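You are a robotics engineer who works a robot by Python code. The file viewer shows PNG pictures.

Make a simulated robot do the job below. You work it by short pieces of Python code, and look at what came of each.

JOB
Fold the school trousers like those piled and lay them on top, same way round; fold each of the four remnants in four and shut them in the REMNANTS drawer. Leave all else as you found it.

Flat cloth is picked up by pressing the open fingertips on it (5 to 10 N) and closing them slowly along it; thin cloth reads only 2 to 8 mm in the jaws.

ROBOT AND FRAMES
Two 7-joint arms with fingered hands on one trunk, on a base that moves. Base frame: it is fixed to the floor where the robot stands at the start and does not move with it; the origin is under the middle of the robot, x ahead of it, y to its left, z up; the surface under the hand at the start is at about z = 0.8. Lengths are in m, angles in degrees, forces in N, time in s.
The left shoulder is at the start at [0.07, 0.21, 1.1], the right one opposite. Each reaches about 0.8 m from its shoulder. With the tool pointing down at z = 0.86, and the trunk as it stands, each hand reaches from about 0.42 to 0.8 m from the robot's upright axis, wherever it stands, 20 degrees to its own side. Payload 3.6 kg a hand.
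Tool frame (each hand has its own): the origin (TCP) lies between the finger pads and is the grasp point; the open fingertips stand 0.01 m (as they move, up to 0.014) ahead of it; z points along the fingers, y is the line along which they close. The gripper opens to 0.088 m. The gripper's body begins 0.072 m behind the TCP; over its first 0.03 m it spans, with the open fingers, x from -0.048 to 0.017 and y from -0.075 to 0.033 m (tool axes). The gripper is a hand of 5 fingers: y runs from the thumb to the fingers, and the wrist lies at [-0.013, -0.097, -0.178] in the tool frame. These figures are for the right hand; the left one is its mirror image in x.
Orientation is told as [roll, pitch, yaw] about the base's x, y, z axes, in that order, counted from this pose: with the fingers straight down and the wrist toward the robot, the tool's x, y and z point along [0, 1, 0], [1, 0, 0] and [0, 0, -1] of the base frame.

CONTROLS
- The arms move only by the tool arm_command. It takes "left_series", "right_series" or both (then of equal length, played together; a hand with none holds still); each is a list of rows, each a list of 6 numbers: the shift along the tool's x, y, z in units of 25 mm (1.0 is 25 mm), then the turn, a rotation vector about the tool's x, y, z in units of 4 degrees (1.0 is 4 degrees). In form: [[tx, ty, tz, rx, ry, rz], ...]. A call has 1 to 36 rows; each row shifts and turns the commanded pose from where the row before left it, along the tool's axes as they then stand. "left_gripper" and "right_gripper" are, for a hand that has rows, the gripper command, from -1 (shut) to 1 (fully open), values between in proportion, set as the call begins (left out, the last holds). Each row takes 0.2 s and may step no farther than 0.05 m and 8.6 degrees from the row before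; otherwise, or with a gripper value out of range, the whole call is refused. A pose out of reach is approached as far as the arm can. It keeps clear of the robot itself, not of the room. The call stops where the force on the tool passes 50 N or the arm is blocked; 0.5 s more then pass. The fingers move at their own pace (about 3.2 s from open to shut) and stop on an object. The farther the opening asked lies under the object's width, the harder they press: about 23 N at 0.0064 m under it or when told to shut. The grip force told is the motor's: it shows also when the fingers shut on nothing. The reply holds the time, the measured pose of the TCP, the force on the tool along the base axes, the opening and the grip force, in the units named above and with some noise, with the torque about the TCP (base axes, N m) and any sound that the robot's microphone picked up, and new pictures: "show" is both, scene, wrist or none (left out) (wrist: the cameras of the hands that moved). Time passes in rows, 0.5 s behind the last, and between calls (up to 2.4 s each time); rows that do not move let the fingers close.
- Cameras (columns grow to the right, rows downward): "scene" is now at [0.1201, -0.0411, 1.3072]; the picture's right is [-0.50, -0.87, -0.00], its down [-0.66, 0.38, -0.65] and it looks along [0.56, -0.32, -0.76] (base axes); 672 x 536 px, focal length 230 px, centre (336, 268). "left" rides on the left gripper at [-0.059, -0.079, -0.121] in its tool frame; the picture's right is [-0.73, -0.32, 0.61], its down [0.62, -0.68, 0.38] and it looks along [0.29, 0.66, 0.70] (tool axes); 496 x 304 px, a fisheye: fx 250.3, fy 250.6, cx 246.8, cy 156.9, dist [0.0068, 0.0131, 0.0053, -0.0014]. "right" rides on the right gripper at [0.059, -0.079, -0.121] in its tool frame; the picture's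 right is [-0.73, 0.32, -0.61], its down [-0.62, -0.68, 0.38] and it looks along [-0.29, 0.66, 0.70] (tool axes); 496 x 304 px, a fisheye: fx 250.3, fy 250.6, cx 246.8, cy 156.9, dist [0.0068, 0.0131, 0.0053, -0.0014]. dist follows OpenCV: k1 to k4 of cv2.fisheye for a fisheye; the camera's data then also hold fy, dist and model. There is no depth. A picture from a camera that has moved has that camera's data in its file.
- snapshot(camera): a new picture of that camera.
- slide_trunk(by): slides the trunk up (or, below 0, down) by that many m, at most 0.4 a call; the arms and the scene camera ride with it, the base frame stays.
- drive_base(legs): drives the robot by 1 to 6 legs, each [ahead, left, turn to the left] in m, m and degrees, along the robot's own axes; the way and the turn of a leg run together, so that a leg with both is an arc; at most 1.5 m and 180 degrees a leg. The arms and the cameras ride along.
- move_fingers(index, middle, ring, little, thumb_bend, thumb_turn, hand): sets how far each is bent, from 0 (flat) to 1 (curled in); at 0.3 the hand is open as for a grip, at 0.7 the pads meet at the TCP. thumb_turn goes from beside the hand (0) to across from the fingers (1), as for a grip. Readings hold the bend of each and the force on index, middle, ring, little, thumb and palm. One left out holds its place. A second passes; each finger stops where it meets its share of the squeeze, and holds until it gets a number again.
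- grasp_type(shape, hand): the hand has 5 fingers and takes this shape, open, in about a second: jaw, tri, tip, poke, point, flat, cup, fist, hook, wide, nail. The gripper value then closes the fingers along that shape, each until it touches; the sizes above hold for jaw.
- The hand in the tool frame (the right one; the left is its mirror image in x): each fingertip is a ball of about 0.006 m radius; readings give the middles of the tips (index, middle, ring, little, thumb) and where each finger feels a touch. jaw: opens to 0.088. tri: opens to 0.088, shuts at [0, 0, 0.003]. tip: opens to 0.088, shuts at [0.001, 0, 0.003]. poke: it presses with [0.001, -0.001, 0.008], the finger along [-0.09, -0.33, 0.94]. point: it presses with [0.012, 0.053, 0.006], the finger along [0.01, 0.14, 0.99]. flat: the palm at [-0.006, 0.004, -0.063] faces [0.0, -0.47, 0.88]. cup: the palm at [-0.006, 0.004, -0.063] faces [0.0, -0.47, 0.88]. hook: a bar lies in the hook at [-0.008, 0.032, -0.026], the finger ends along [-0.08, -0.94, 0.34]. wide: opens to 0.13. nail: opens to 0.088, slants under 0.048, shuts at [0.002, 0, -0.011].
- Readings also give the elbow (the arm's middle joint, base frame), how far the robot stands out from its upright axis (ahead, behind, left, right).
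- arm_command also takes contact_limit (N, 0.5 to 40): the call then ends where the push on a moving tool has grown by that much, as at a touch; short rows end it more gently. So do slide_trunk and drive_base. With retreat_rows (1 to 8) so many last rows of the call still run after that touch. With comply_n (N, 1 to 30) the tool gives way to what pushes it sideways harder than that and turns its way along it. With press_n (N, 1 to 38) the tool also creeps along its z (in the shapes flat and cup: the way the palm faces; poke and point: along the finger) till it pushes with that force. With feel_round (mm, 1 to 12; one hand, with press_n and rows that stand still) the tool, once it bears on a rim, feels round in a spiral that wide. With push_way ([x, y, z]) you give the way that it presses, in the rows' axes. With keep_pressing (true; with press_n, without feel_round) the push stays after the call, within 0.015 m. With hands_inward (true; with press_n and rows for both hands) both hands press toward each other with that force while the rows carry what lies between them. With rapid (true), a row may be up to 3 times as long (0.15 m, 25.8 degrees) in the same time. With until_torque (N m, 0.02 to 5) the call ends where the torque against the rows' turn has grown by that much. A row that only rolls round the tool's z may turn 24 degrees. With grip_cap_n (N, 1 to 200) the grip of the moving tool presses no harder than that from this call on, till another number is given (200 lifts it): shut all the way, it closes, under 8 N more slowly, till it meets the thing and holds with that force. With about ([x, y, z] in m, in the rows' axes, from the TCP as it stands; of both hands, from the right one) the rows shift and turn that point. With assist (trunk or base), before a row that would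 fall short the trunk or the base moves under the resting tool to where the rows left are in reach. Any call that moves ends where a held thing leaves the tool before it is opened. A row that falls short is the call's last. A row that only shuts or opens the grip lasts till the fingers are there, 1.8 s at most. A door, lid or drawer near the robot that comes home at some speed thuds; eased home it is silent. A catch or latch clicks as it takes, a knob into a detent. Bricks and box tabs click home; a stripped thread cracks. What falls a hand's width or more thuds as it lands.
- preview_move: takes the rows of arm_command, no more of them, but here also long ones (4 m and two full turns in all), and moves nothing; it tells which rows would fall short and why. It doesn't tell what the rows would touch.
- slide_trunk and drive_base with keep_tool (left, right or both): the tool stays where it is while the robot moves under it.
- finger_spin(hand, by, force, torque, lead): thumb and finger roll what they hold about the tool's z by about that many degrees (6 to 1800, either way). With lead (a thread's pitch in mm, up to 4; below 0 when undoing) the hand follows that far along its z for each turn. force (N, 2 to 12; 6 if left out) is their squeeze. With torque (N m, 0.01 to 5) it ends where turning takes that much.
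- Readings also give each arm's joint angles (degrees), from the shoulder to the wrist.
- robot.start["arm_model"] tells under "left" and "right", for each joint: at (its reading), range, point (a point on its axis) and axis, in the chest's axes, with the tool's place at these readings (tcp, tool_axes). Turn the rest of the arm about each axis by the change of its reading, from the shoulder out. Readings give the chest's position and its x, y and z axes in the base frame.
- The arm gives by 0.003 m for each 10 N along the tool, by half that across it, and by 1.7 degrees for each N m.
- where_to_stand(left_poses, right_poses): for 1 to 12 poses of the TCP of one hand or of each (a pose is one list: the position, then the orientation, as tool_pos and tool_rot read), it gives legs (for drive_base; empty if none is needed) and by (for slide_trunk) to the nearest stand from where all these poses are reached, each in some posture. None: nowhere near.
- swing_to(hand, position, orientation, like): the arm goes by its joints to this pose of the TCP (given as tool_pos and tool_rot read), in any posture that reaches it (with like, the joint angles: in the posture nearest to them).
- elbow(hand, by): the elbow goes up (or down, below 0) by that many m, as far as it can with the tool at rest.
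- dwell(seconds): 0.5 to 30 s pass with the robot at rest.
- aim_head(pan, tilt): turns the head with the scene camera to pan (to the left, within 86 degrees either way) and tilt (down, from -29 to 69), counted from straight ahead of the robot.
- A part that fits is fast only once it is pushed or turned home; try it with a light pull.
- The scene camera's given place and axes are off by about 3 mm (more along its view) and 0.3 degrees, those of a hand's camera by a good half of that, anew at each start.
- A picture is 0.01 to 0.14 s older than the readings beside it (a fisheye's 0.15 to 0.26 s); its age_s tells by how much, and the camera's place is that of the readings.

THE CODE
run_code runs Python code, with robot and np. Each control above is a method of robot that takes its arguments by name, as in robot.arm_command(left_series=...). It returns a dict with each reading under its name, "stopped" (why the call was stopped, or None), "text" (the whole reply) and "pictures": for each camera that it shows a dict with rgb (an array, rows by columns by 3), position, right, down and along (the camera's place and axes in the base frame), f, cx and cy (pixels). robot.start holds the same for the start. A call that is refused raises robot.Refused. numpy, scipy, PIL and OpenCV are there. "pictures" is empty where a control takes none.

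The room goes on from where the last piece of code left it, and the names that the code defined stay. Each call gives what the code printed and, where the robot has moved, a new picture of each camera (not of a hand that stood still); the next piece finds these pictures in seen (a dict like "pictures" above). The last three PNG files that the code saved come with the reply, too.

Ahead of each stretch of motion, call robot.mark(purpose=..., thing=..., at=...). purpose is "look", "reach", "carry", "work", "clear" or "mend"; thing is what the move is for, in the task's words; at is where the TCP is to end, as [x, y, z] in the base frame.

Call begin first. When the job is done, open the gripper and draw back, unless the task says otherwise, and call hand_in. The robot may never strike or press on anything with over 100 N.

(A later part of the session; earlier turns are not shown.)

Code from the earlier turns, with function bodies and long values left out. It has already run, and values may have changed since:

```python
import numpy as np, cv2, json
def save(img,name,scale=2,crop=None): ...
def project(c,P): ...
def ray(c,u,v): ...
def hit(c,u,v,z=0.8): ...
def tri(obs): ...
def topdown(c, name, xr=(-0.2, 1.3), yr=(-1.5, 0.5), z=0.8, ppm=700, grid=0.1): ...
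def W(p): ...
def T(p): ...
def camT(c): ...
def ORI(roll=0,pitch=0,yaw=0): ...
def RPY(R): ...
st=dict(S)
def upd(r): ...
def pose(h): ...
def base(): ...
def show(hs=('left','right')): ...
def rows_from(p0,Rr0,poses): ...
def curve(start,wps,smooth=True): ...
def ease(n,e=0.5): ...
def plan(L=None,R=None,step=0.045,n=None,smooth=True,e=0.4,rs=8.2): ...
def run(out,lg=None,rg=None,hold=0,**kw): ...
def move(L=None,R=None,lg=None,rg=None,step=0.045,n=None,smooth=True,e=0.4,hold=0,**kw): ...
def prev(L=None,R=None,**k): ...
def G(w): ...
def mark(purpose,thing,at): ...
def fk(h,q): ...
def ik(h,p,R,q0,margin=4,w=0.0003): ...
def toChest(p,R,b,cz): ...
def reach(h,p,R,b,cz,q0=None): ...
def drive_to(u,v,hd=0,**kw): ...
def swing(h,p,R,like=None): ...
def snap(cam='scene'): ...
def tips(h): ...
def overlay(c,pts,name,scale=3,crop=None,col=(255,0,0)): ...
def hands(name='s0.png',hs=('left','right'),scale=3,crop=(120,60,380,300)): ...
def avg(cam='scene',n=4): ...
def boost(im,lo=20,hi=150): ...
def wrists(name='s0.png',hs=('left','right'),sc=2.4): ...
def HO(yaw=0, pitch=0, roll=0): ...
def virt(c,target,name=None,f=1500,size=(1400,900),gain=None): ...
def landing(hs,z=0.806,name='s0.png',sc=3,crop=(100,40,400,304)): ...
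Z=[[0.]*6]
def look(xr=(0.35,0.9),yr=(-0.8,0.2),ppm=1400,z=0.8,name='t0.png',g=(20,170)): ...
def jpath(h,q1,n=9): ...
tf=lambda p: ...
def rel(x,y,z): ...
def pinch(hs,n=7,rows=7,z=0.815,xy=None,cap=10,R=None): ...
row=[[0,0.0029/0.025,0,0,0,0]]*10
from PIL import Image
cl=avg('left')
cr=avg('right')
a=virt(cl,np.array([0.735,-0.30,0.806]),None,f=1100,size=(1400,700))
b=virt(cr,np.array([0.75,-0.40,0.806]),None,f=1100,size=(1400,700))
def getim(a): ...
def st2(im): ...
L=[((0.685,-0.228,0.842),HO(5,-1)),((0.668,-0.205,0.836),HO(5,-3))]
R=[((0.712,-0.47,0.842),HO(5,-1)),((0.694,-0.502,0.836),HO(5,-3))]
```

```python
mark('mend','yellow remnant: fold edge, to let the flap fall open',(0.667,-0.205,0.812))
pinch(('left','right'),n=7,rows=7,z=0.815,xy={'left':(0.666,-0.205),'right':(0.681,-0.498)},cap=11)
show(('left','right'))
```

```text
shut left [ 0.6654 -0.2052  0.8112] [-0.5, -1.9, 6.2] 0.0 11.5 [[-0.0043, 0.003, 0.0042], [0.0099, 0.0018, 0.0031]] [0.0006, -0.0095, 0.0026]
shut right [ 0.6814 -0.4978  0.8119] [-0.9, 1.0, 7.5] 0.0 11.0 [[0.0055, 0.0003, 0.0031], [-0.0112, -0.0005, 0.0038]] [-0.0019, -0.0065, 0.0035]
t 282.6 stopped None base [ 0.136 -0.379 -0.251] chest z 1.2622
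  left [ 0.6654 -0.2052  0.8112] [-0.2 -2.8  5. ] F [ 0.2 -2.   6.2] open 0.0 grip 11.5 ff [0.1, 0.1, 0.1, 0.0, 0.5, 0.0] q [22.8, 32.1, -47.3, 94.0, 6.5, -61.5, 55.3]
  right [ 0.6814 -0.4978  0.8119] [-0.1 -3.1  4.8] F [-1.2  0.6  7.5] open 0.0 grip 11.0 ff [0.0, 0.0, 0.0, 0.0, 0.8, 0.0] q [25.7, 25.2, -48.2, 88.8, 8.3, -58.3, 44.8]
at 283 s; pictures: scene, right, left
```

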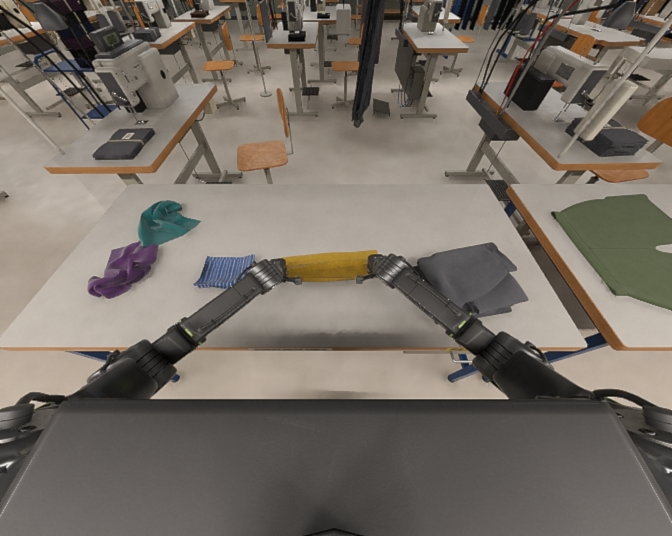

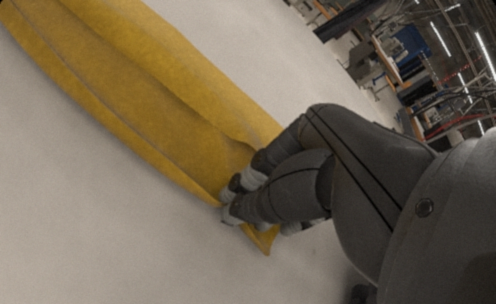

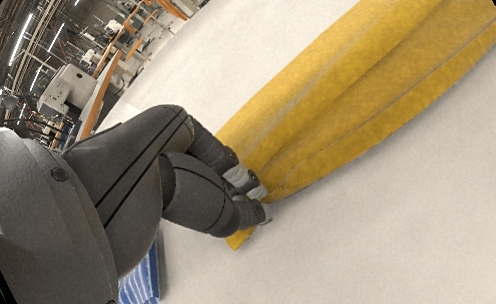

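```python
mark('mend','yellow remnant: let the flap fall open',(0.70,-0.205,0.935))
L=[((0.672,-0.205,0.85),HO(4,-2)),((0.69,-0.205,0.895),HO(2,2)),((0.70,-0.205,0.935),HO(0,6))]
R=[((0.686,-0.498,0.85),HO(4,-2)),((0.696,-0.498,0.895),HO(2,2)),((0.70,-0.498,0.935),HO(0,6))]
r=prev(L,R,step=0.02); print(r['text'][:30])
if 'every row' in r['text']:
    move(L=L,R=R,step=0.02); show(('left','right'))
    wrists('w.png')
    cs=avg(); virt(cs,np.array([0.70,-0.35,0.87]),'v.png',f=1600,size=(1300,700),gain=1.6)
```

```text
8 rows: every row is in reach
left fingertips at the last pose, as now bent (base frame): [[0.582, -0.446, 0.928], [0.586, -0.432, 0.929], [0.588, -0.419, 0.932], [0.595, -0.408, 0.942], [0.573, -0.438, 0.93]]
right fingertips at the last pose, as now bent (base frame): [[0.479, -0.71, 0.929], [0.472, -0.725, 0.928], [0.467, -0.736, 0.932], [0.465, -0.749, 0.942], [0.469, -0.715, 0.928]]
every row is in reach
left fin
t 284.7 stopped None base [ 0.136 -0.379 -0.351] chest z 1.2613
  left [ 0.7001 -0.2046  0.9322] [ 0.4  6.1 -0.2] F [0.2 0.3 0.1] open 0.0 grip 10.8 ff [0.0, 0.0, 0.0, 0.1, 0.0, 0.1] q [42.6, 35.7, -49.3, 97.6, 32.2, -78.9, 44.2]
  right [ 0.7004 -0.4982  0.9317] [0.2 6.2 0. ] F [-1.   0.1 -0.3] open 0.0 grip 11.2 ff [0.0, 0.1, 0.0, 0.0, 0.0, 0.0] q [46.6, 29.7, -55.4, 95.6, 30.1, -80.8, 50.3]
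Traceback (most recent call last):
  File "code78", line 8, in <module>
    cs=avg(); virt(cs,np.array([0.70,-0.35,0.87]),'v.png',f=1600,size=(1300,700),gain=1.6)
              ~~~~^^^^^^^^^^^^^^^^^^^^^^^^^^^^^^^^^^^^^^^^^^^^^^^^^^^^^^^^^^^^^^^^^^^^^^^^
  File "code25", line 8, in virt
    if gain: im=boost(im,*gain)
                ~~~~~^^^^^^^^^^
TypeError: Value after * must be an iterable, not float
at 287 s; pictures: scene, right, left, w.png
```

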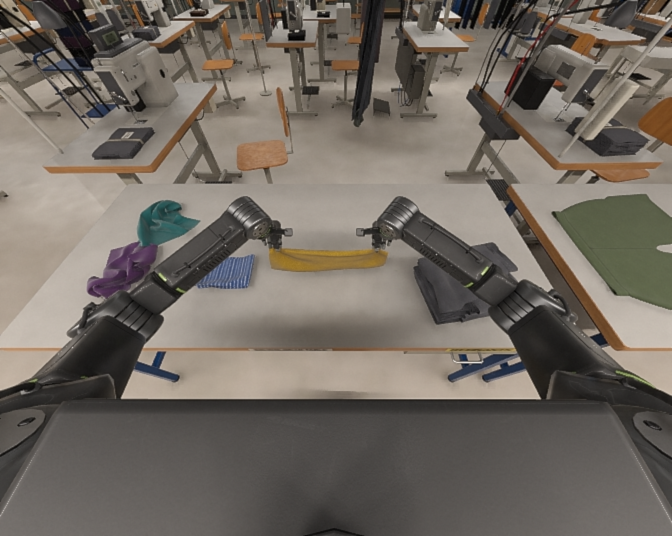

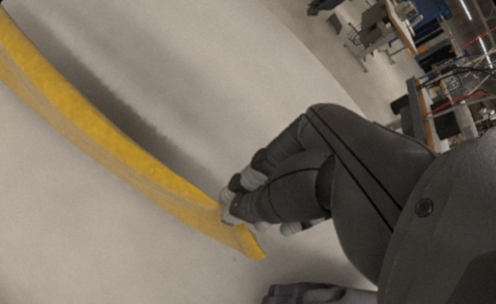

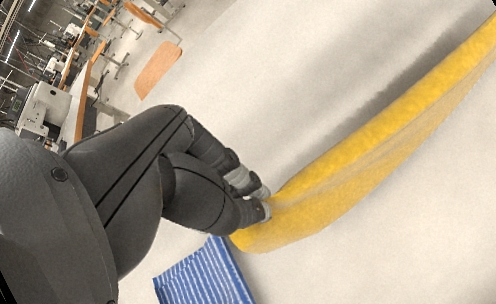

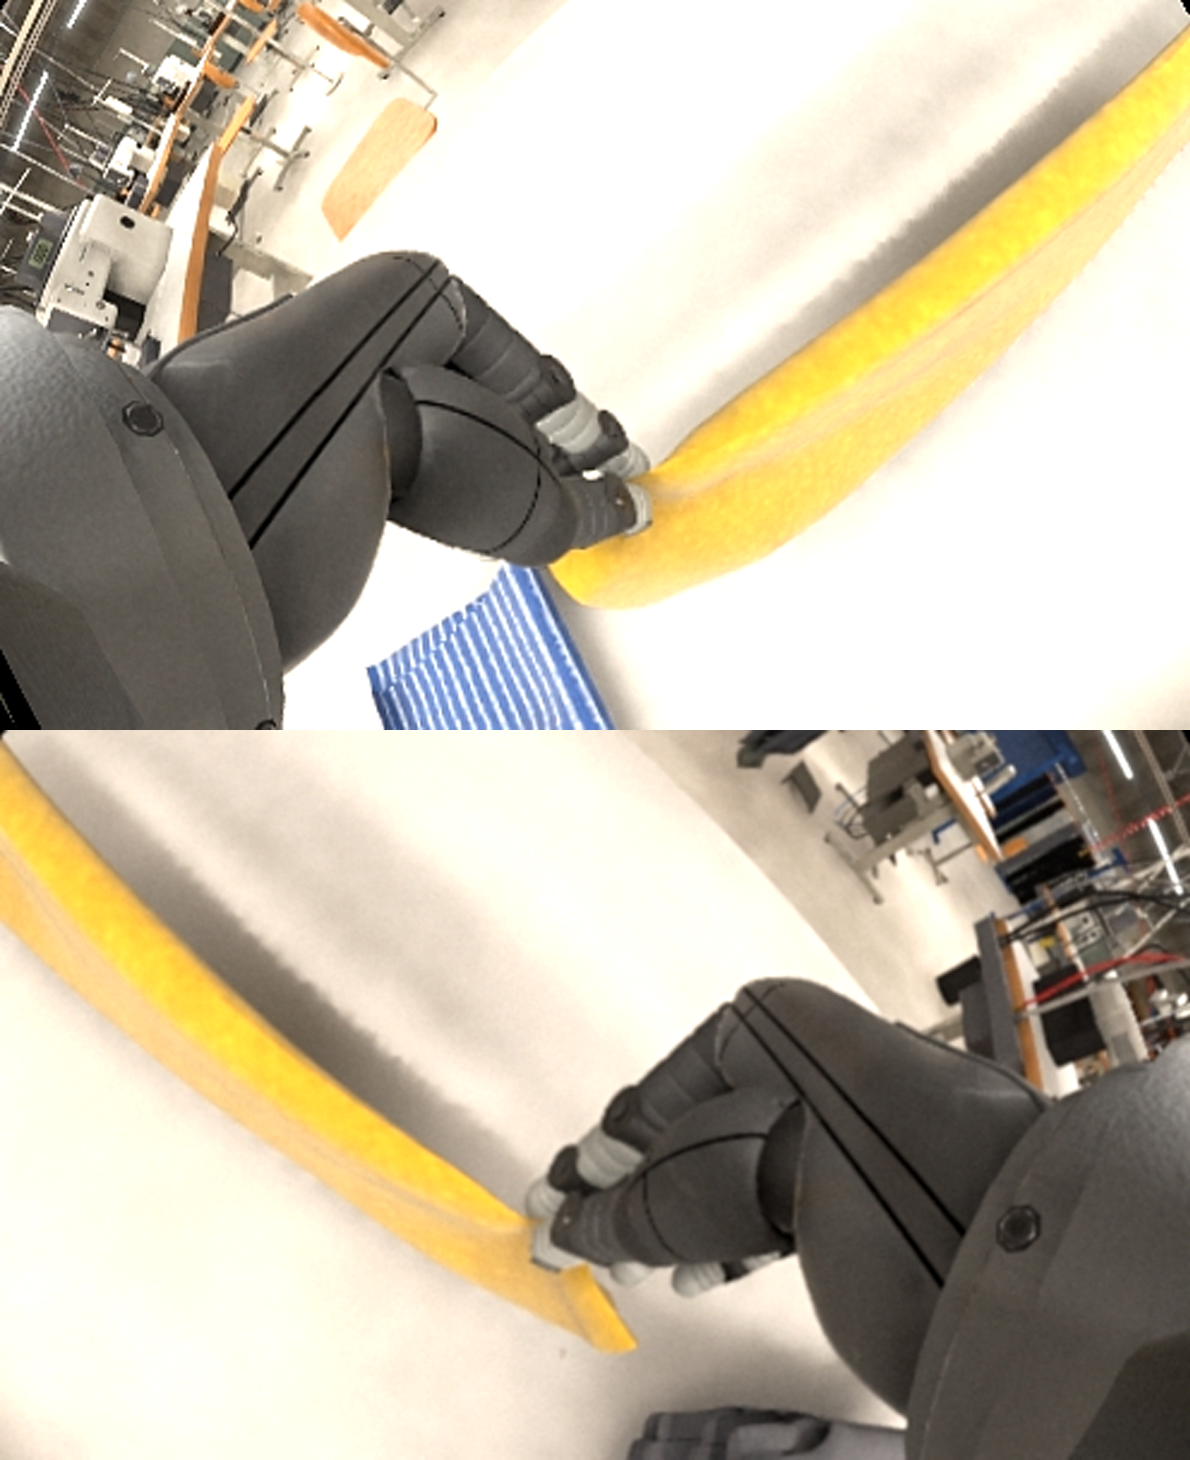

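```python
mark('mend','yellow remnant: lay the strip flat again',(0.575,-0.20,0.818))
def pth(v): return [((0.675,v,0.918),HO(0,4)),((0.63,v,0.872),HO(0,0)),((0.592,v,0.832),HO(0,-3)),((0.575,v,0.818),HO(0,-4))]
L=pth(-0.197);R=pth(-0.492)
r=prev(L,R,step=0.016); print(r['text'][:30])
if 'every row' in r['text']:
    move(L=L,R=R,step=0.016); show(('left','right'))
    wrists('w.png')
    cs=look((0.45,0.9),(-0.7,0.0),1400,0.806,'t0.png')
```

```text
14 rows: every row is in reach
left fingertips at the last pose, as now bent (base frame): [[0.467, -0.397, 0.813], [0.47, -0.381, 0.814], [0.474, -0.368, 0.817], [0.479, -0.356, 0.827], [0.46, -0.388, 0.814]]
right fingertips at the last pose, as now bent (base frame): [[0.365, -0.66, 0.815], [0.359, -0.675, 0.814], [0.352, -0.686, 0.818], [0.349, -0.698, 0.828], [0.356, -0.664, 0.813]]
every row is in reach
left fin
t 290.1 stopped None base [ 0.136 -0.379 -0.351] chest z 1.2612
  left [ 0.5756 -0.1983  0.8177] [-0.3 -4.   0.2] F [ 0.6 -0.1  1.1] open 0.0 grip 10.7 ff [0.0, 0.0, 0.0, 0.0, 0.0, 0.0] q [16.6, 46.8, -56.3, 113.5, 1.5, -62.1, 67.3]
  right [ 0.575  -0.4925  0.8181] [-0.1 -4.  -0.1] F [-0.5 -0.4  1.2] open 0.0 grip 10.9 ff [0.1, 0.0, 0.1, 0.0, 0.1, 0.1] q [28.1, 39.2, -71.2, 111.5, -0.9, -70.6, 75.8]
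at 290 s; pictures: scene, right, left, w.png, t0.png
```

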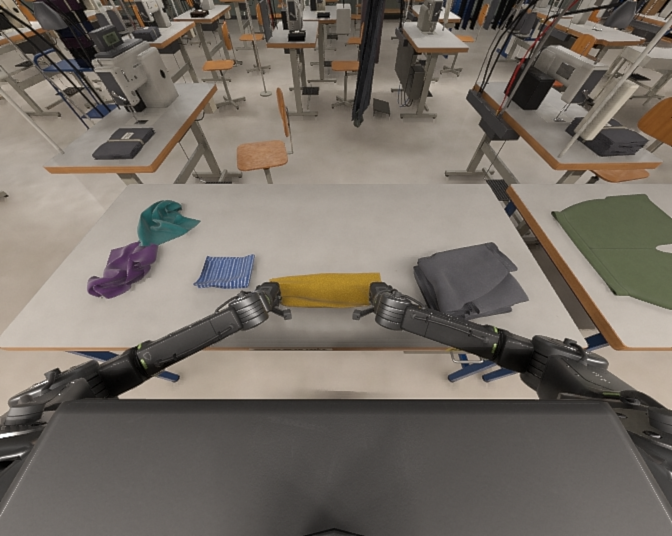

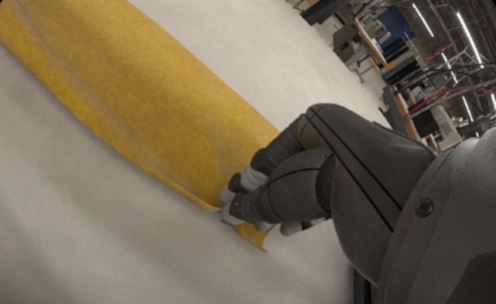

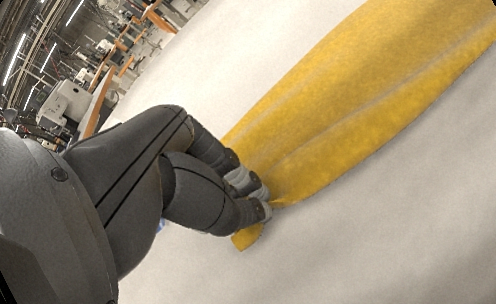

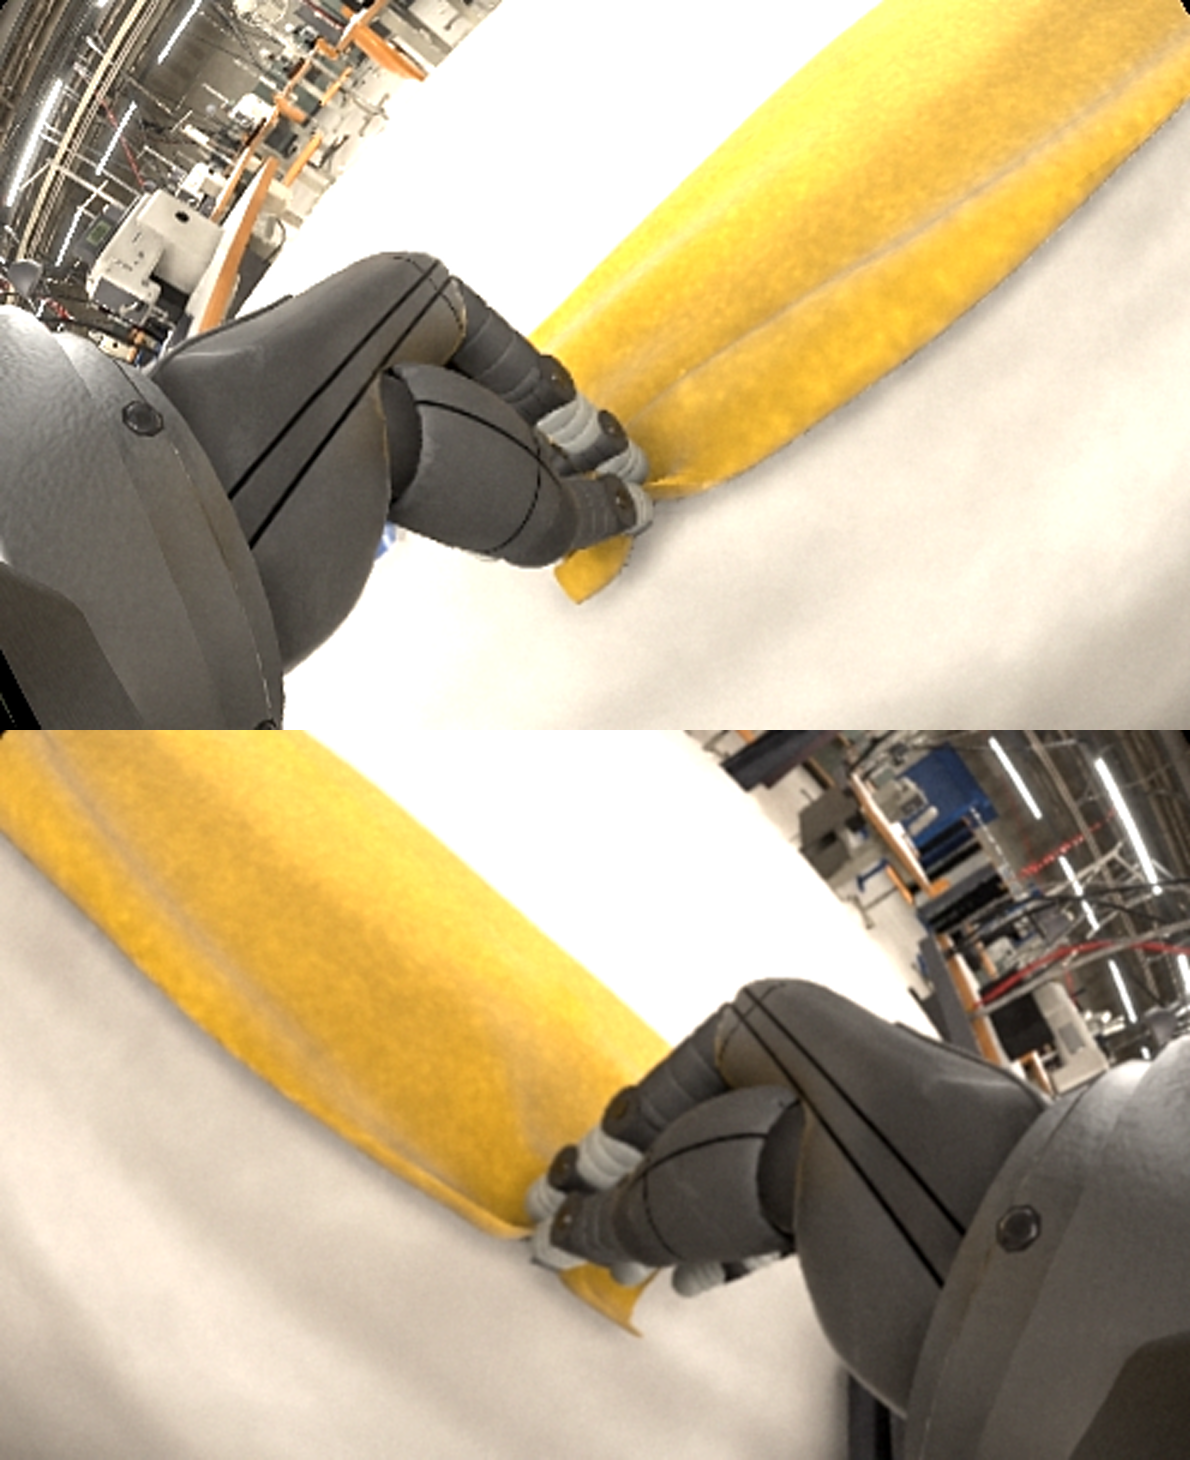

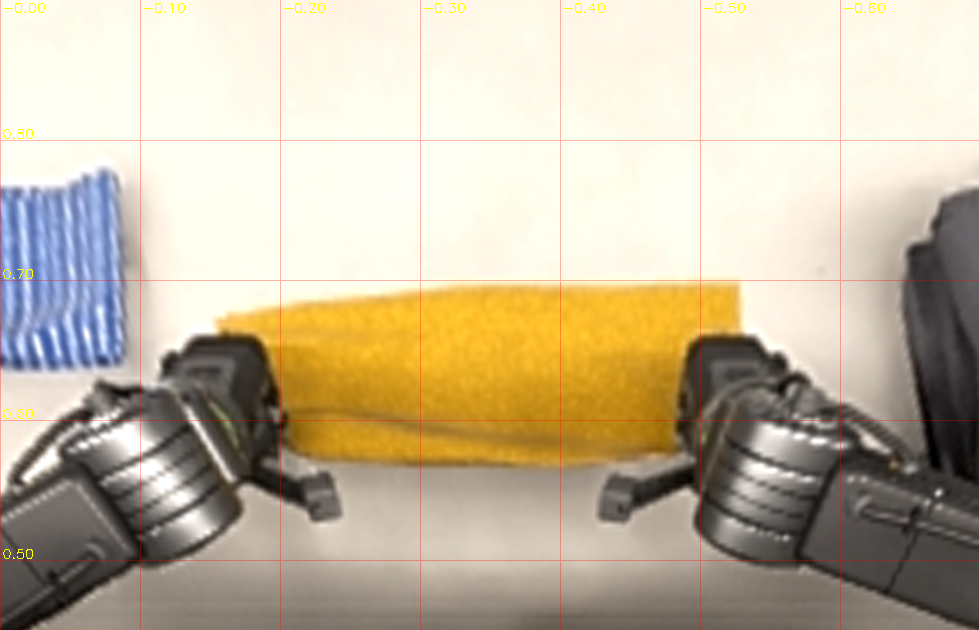

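```python
mark('clear','yellow remnant',(0.57,-0.2,0.88))
move(L=[((0.569,-0.197,0.823),None)],R=[((0.569,-0.492,0.823),None)],n=5,lg=G(0.04),rg=G(0.04))
L=[((0.568,-0.197,0.85),HO(0,-4)),((0.575,-0.20,0.89),HO(-10,-3))]
R=[((0.568,-0.494,0.85),HO(0,-4)),((0.575,-0.53,0.91),HO(0,-4)),((0.58,-0.62,0.99),HO(0,-8)),((0.58,-0.72,1.03),HO(0,-12))]
r=prev(L,R,step=0.035); print(r['text'][:30])
if 'every row' in r['text']:
    move(L=L,R=R,step=0.035); show(('left','right'))
    wrists('w.png',('left',))
    cs=look((0.45,0.9),(-0.7,0.0),1400,0.806,'t0.png')
```

```text
12 rows: every row is in reach
left fingertips at the last pose, as now bent (base frame): [[0.486, -0.41, 0.887], [0.493, -0.398, 0.888], [0.5, -0.386, 0.891], [0.508, -0.375, 0.902], [0.443, -0.378, 0.886]]
right fingertips at the last pose, as now bent (base frame): [[0.312, -0.885, 1.033], [0.307, -0.898, 1.033], [0.302, -0.91, 1.036], [0.297, -0.923, 1.046], [0.262, -0.871, 1.023]]
every row is in reach
left fin
t 294.4 stopped None base [ 0.136 -0.379 -0.351] chest z 1.2623
  left [ 0.5754 -0.2004  0.8899] [  0.2  -3.3 -10.1] F [-0.2  0.   0.2] open 0.04 grip 0.0 ff [0.0, 0.0, 0.0, 0.0, 0.1, 0.0] q [22.7, 54.0, -54.2, 124.1, 16.0, -63.9, 55.8]
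  right [ 0.5806 -0.7212  1.0304] [  0.3 -11.7   0.2] F [-1.3  0.1 -0.4] open 0.04 grip 0.1 ff [0.1, 0.0, 0.0, 0.0, 0.0, 0.1] q [32.1, 94.4, -51.2, 132.8, 33.4, -43.0, 67.4]
at 294 s; pictures: scene, right, left, w.png, t0.png
```

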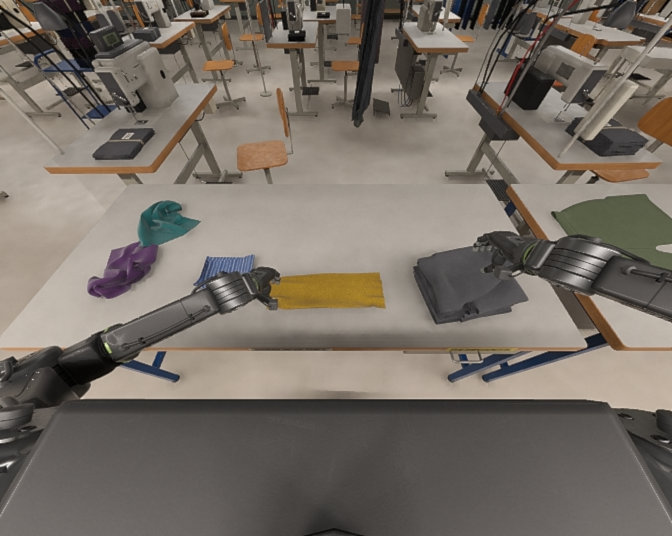

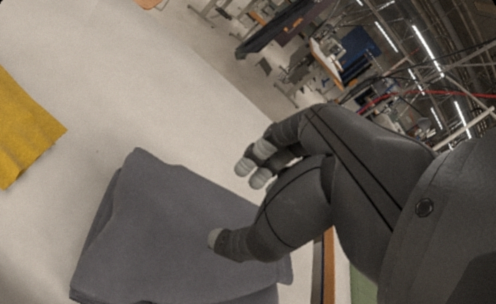

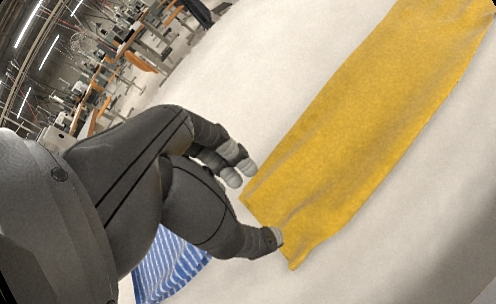

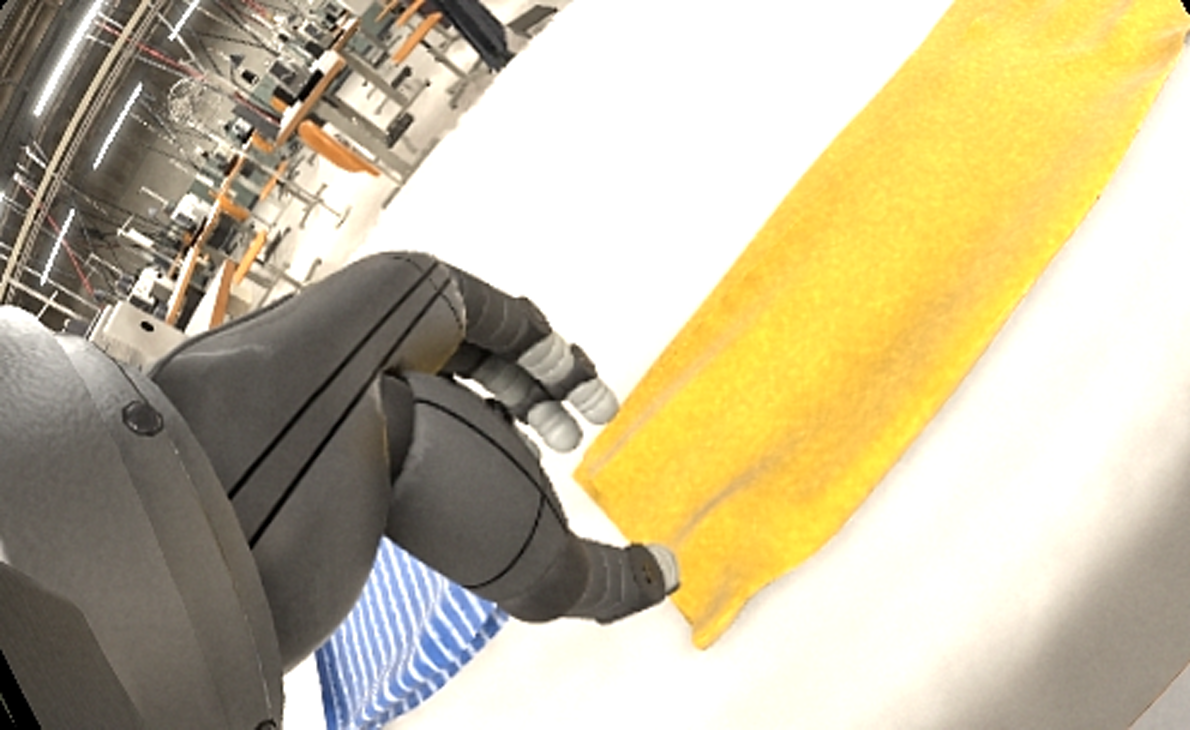

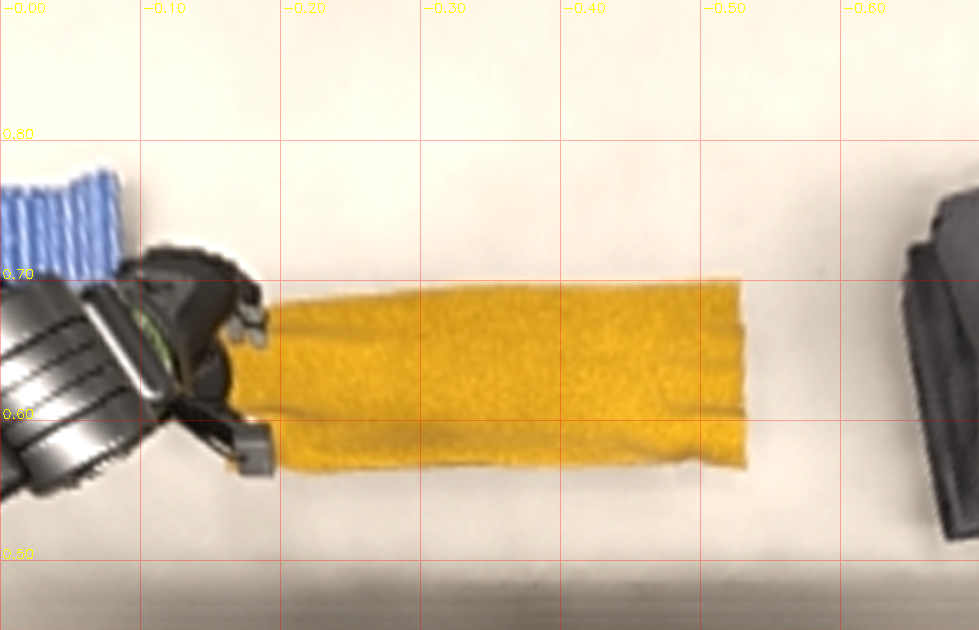

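```python
cl=avg('left')
for p in ((574,475),(700,649)): print(hit(cl,p[0]/2.4,p[1]/2.4,0.804).round(4))
L=[((0.60,-0.32,0.90),HO(-45,0)),((0.625,-0.46,0.885),HO(-82,2)),((0.630,-0.511,0.84),HO(-90,2))]
r=prev(L,None); print(r['text'][:400])
L2=L+[((0.630,-0.511,0.812),HO(-90,2)),((0.63,-0.48,0.87),HO(-90,0)),((0.63,-0.35,0.925),HO(-90,-8)),((0.625,-0.2,0.83),HO(-90,-18))]
r=prev(L2,None); print(r['text'][:400])
for p,R in L2[2:]:
    print(reach('left',p,R,base(),1.26,[30,45,-42,90,105,-65,-75]))
```

```text
[ 0.6694 -0.1556  0.804 ]
[ 0.561  -0.1621  0.804 ]
13 rows: every row is in reach
left fingertips at the last pose, as now bent (base frame): [[0.392, -0.724, 0.836], [0.405, -0.729, 0.837], [0.419, -0.734, 0.84], [0.43, -0.741, 0.849], [0.416, -0.676, 0.839]]
every row is in reach
left fingertips at the last pose, as now bent (base frame): [[0.392, -0.724, 0.836], [0.405, -0.729, 0.837], [0.419, -0.734, 0.84], [0.43, -0.741, 0.849], [0.416, -0.676, 0.839]]
28 rows: every row is in reach
left fingertips at the last pose, as now bent (base frame): [[0.498, -0.432, 0.834], [0.511, -0.436, 0.835], [0.525, -0.441, 0.838], [0.537, -0.444, 0.848], [0.521, -0.386, 0.82]]
every row is in reach
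left fingertips at the last pose, as now bent (base frame): [[0.498, -0.432, 0.834], [0.511, -0.436, 0.835], [0.525, -0.441, 0.838], [0.537, -0.444, 0.848], [0.521, -0.386, 0.82]]
(array([ 51.,  -2., -70.,  54.,  72., -56., -47.]), np.float64(0.0), array([0.31, 0.17, 1.08]))
(array([ 49.,  -5., -66.,  47.,  70., -55., -53.]), np.float64(0.0), array([0.3 , 0.16, 1.07]))
(array([ 55.,   8., -74.,  67.,  78., -56., -42.]), np.float64(0.0), array([0.32, 0.22, 1.09]))
(array([ 47.,  30., -58.,  87.,  87., -63., -51.]), np.float64(0.0), array([0.28, 0.34, 1.08]))
(array([ 32.,  37., -43.,  66., 106., -70., -92.]), np.float64(0.0), array([0.22, 0.38, 1.05]))
at 294 s; pictures: scene
```

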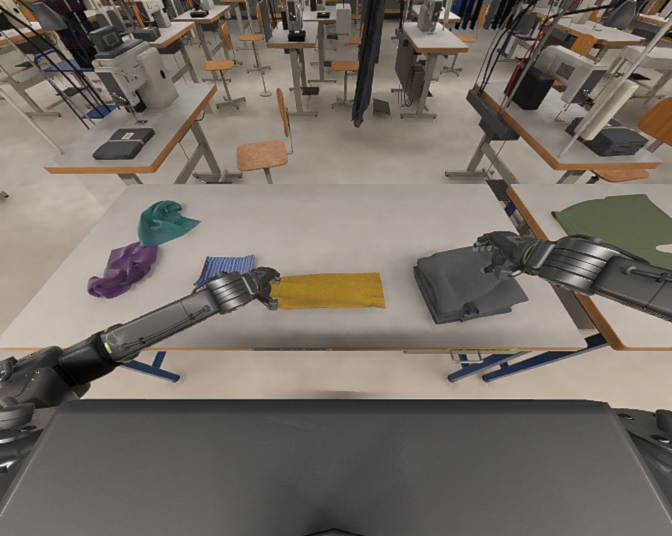

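```python
mark('reach','yellow remnant: right end',(0.630,-0.511,0.836))
L=[((0.60,-0.32,0.90),HO(-45,0)),((0.625,-0.46,0.885),HO(-82,2)),((0.630,-0.511,0.836),HO(-90,2))]
move(L=L,lg=G(0.038)); show(('left',))
landing(('left',),0.803,'s0.png')
tips('left')
```

```text
t 297.6 stopped None base [ 0.136 -0.379 -0.251] chest z 1.2623
  left [ 0.6292 -0.5113  0.8365] [ -0.2   2.2 -90.1] F [0.1 0.3 0.8] open 0.0385 grip 0.0 ff [0.1, 0.1, 0.0, 0.1, 0.0, 0.0] q [52.4, -1.3, -73.2, 54.8, 74.5, -54.5, -46.2]
at 298 s; pictures: scene, left, s0.png
```

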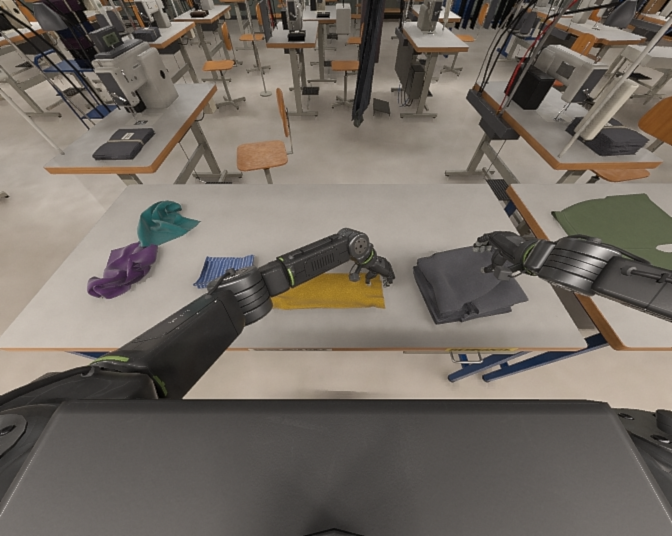

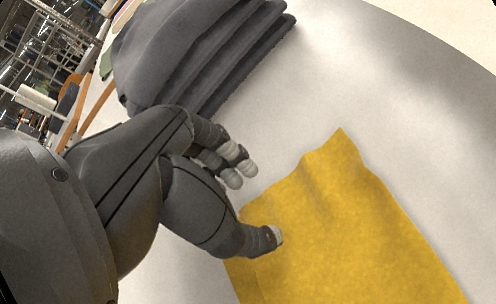

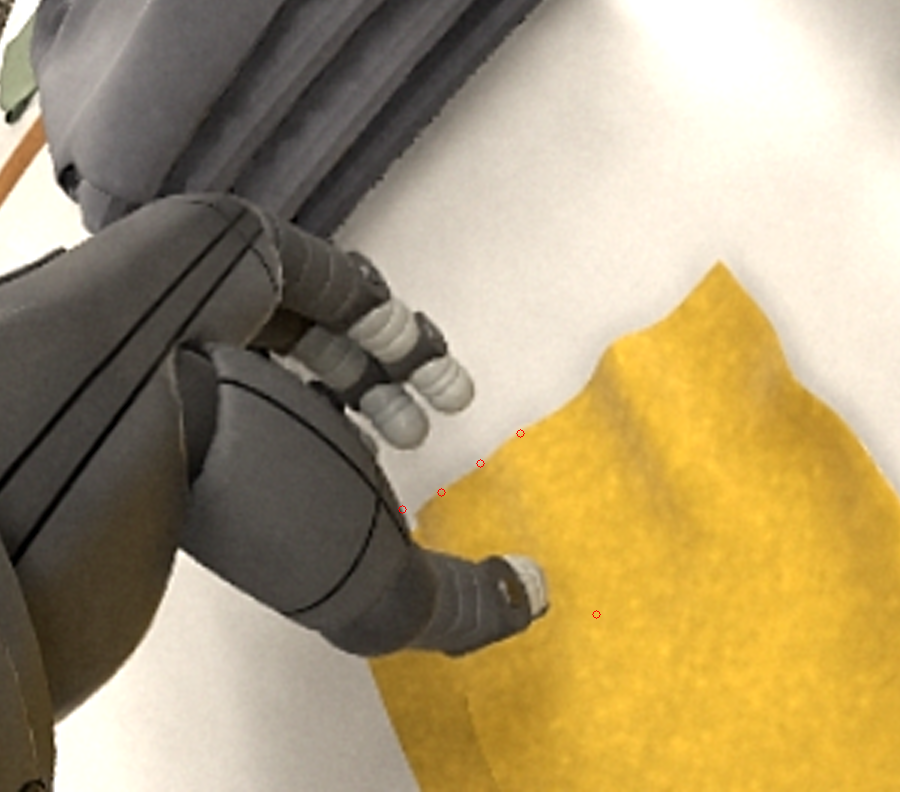

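```python
cl=avg('left',6)
for p in ((470,700),(497,785),(380,690),(418,785),(720,262),(520,428),(440,490)): print(p,hit(cl,p[0]/3+100,p[1]/3+40,0.804).round(4))
c2=dict(cl); im=cl['rgb'].astype(float); c2['rgb']=np.clip((im-40)*1.4,0,255).astype(np.uint8)
topdown(c2,'t1.png',xr=(0.53,0.73),yr=(-0.56,-0.40),z=0.804,ppm=4500,grid=0.02)
```

```text
(470, 700) [ 0.6668 -0.4824  0.804 ]
(497, 785) [ 0.669  -0.4603  0.804 ]
(380, 690) [ 0.6918 -0.4971  0.804 ]
(418, 785) [ 0.6908 -0.469   0.804 ]
(720, 262) [ 0.5576 -0.5374  0.804 ]
(520, 428) [ 0.623  -0.5366  0.804 ]
(440, 490) [ 0.6511 -0.5366  0.804 ]
at 298 s; pictures: t1.png
```

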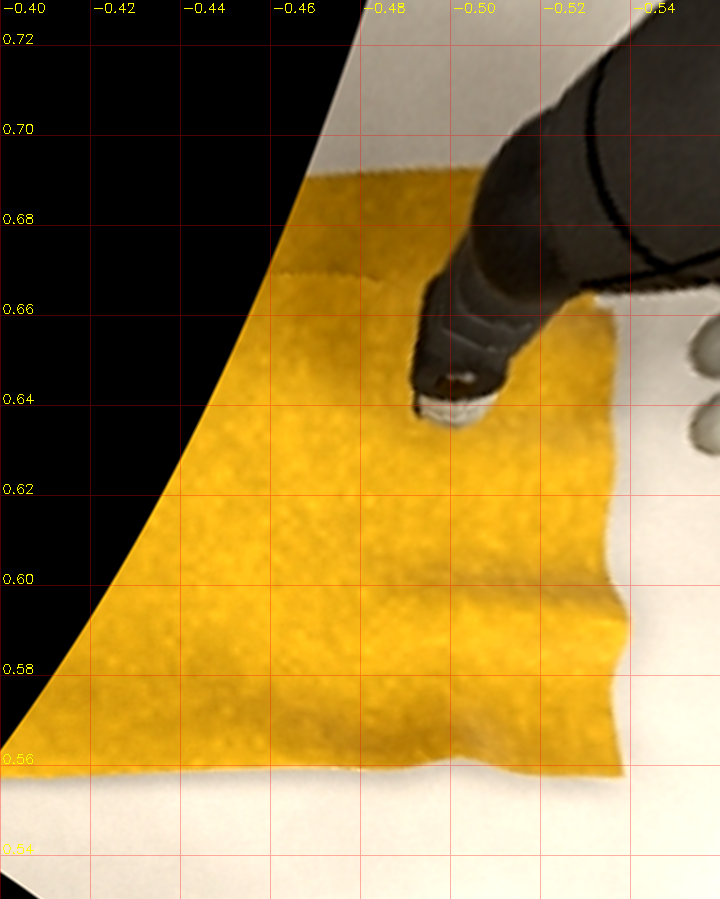

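```python
mark('reach','yellow remnant: right end',(0.623,-0.516,0.812))
pinch(('left',),n=7.5,rows=8,z=0.816,xy={'left':(0.623,-0.5165)},cap=12)
mark('work','yellow remnant: second fold',(0.62,-0.199,0.83))
move(L=[((0.623,-0.512,0.835),HO(-90,1)),((0.623,-0.49,0.865),HO(-90,0))],step=0.02); show(('left',)); tips('left')
wrists('w.png',('left',))
cs=avg(); virt(cs,np.array([0.62,-0.42,0.84]),'v.png',f=1800,size=(1300,700),gain=(20,170))
```

```text
shut left [ 0.6234 -0.5164  0.8106] [-1.1, 1.8, 8.0] 0.0 12.1 [[-0.003, 0.0018, 0.003], [0.0103, 0.0031, 0.0031]] [0.0032, -0.0095, 0.0019]
t 304.4 stopped None base [ 0.136 -0.379 -0.351] chest z 1.2613
  left [ 0.623  -0.4898  0.8624] [ -0.3  -0.4 -89.9] F [-0.   0.1  0.6] open 0.0 grip 12.2 ff [0.1, 0.0, 0.1, 0.0, 0.0, 0.0] q [57.4, 7.5, -80.9, 67.1, 82.2, -50.5, -40.5]
at 305 s; pictures: scene, left, w.png, v.png
```

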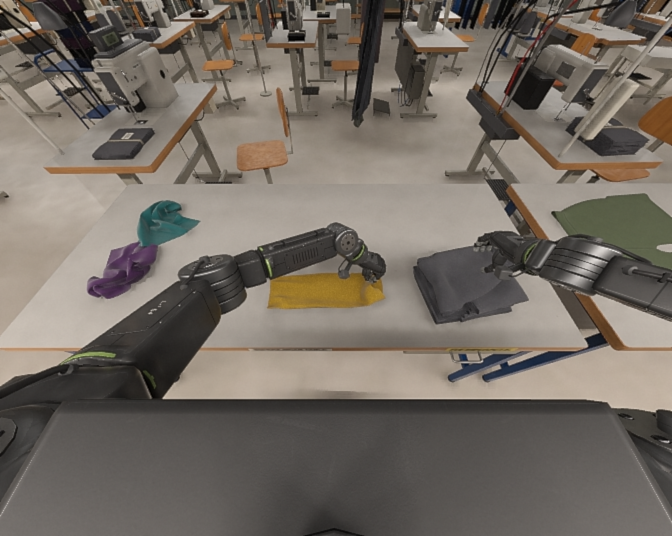

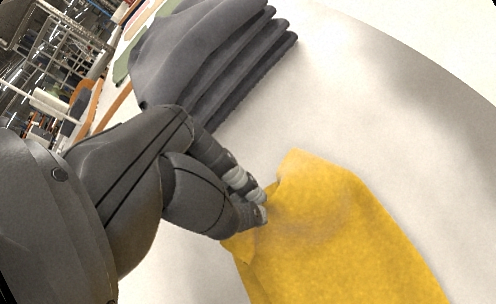

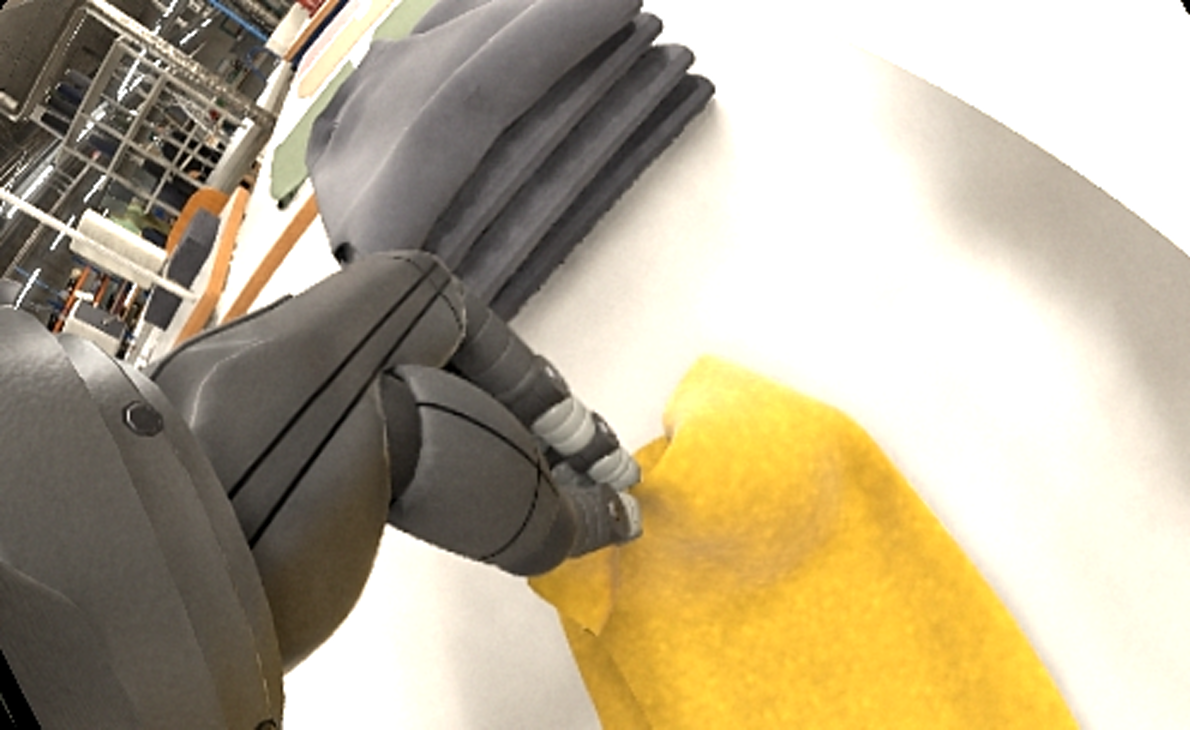

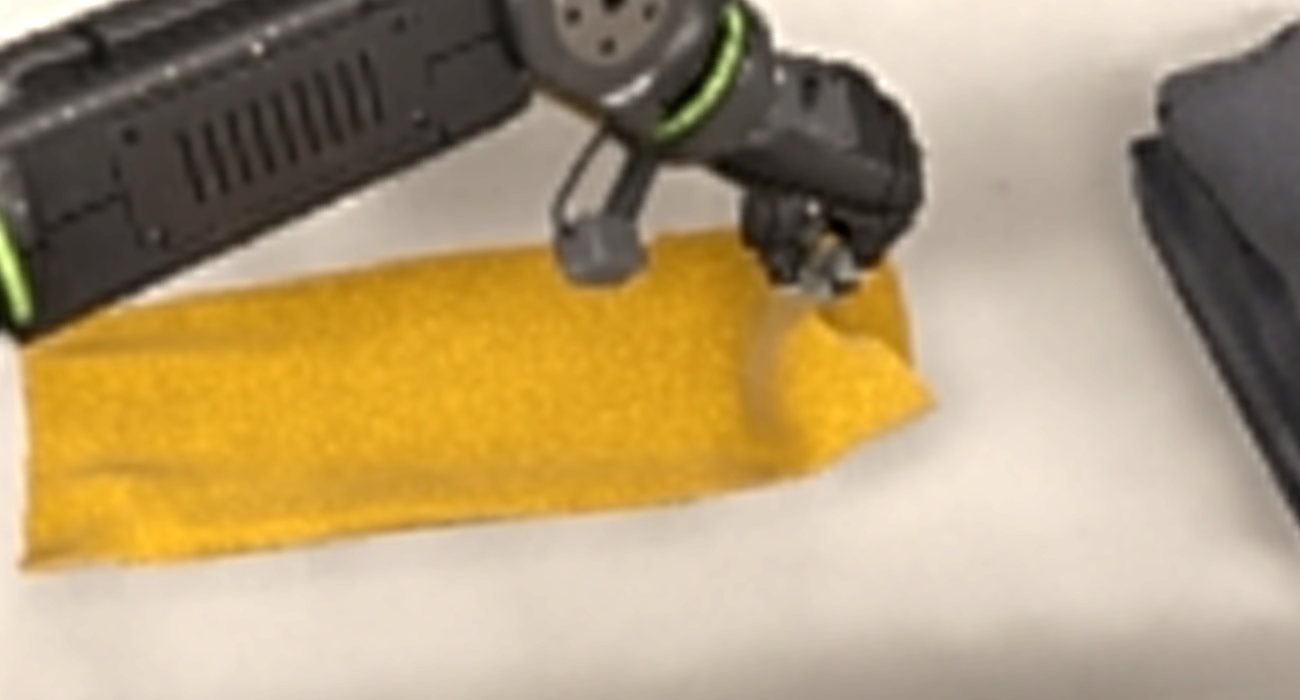

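```python
cr=avg('right',6)
virt(cr,np.array([0.62,-0.50,0.83]),'v.png',f=1400,size=(1000,900),gain=(10,150))
print(tips('left'))
print(hit(cs,*[0,0]) if 0 else '')
vv=virt(cs,np.array([0.62,-0.50,0.83]),'v2.png',f=3600,size=(1000,800),gain=(20,170))
```

```text
[[ 0.62002103 -0.49165908  0.85942839]
 [ 0.63332366 -0.49292559  0.85926783]
 [ 0.64602842 -0.48897279  0.862074  ]
 [ 0.65948141 -0.48926841  0.87200625]
 [ 0.62629904 -0.4812362   0.86032276]]
at 305 s; pictures: v.png, v2.png
```

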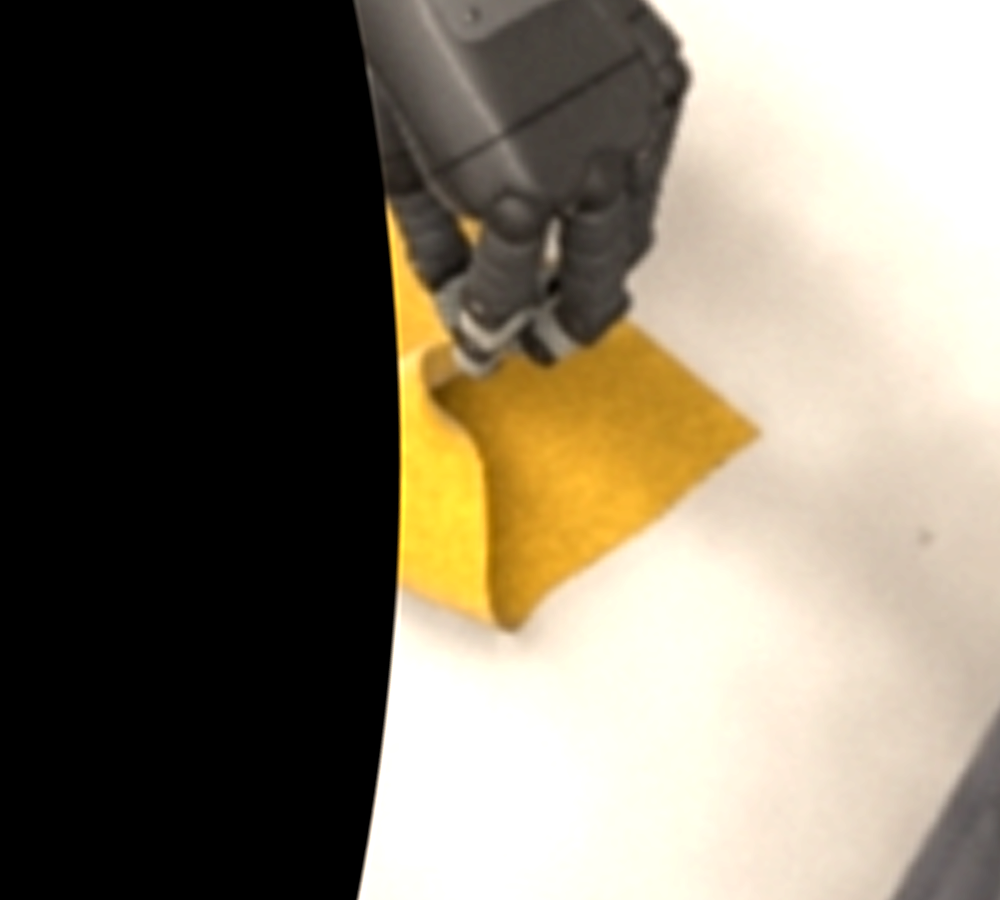

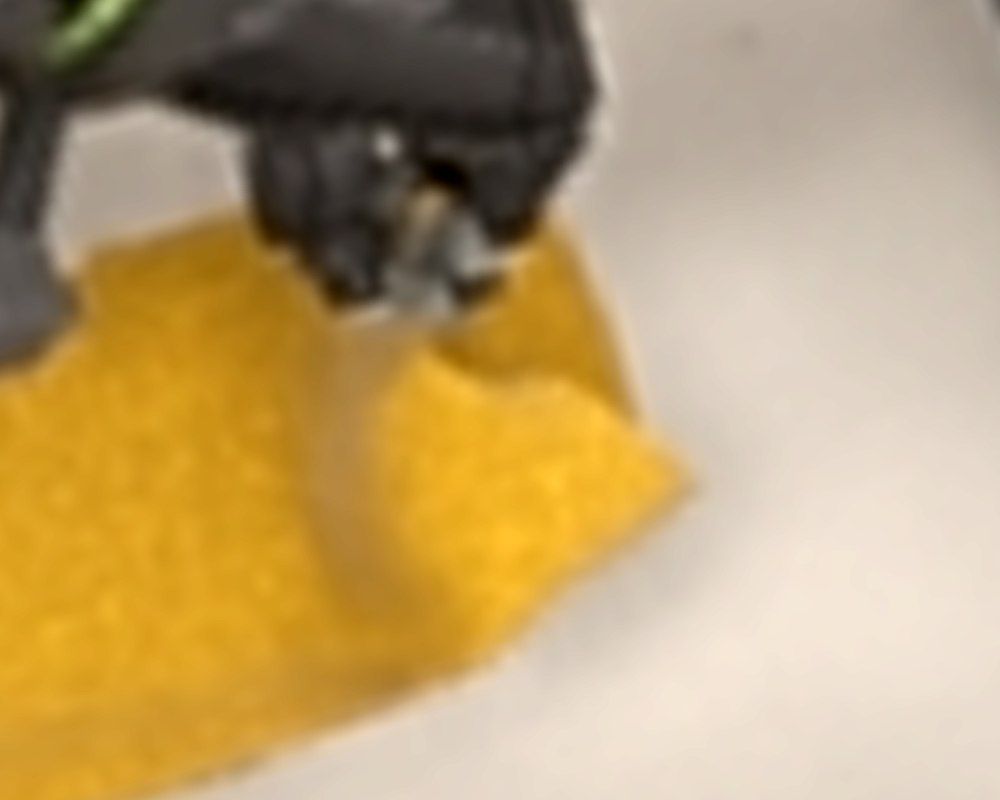

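```python
vr=virt(cr,np.array([0.62,-0.50,0.83]),None,f=1400,size=(1000,900))
for p in ((760,432),(660,520),(600,558),(545,597),(628,322)): print(p,hit(vr,*p,0.802).round(4))
for p in ((555,210),(600,310),(635,410),(240,213)): print(p,hit(vv,*p,0.802).round(4))
```

```text
(760, 432) [ 0.6949 -0.5298  0.802 ]
(660, 520) [ 0.6512 -0.5325  0.802 ]
(600, 558) [ 0.63   -0.5305  0.802 ]
(545, 597) [ 0.6104 -0.5297  0.802 ]
(628, 322) [ 0.6951 -0.4739  0.802 ]
(555, 210) [ 0.6785 -0.5321  0.802 ]
(600, 310) [ 0.6507 -0.533   0.802 ]
(635, 410) [ 0.6245 -0.5318  0.802 ]
(240, 213) [ 0.6995 -0.4659  0.802 ]
at 305 s; pictures: none, as the robot has not moved
```

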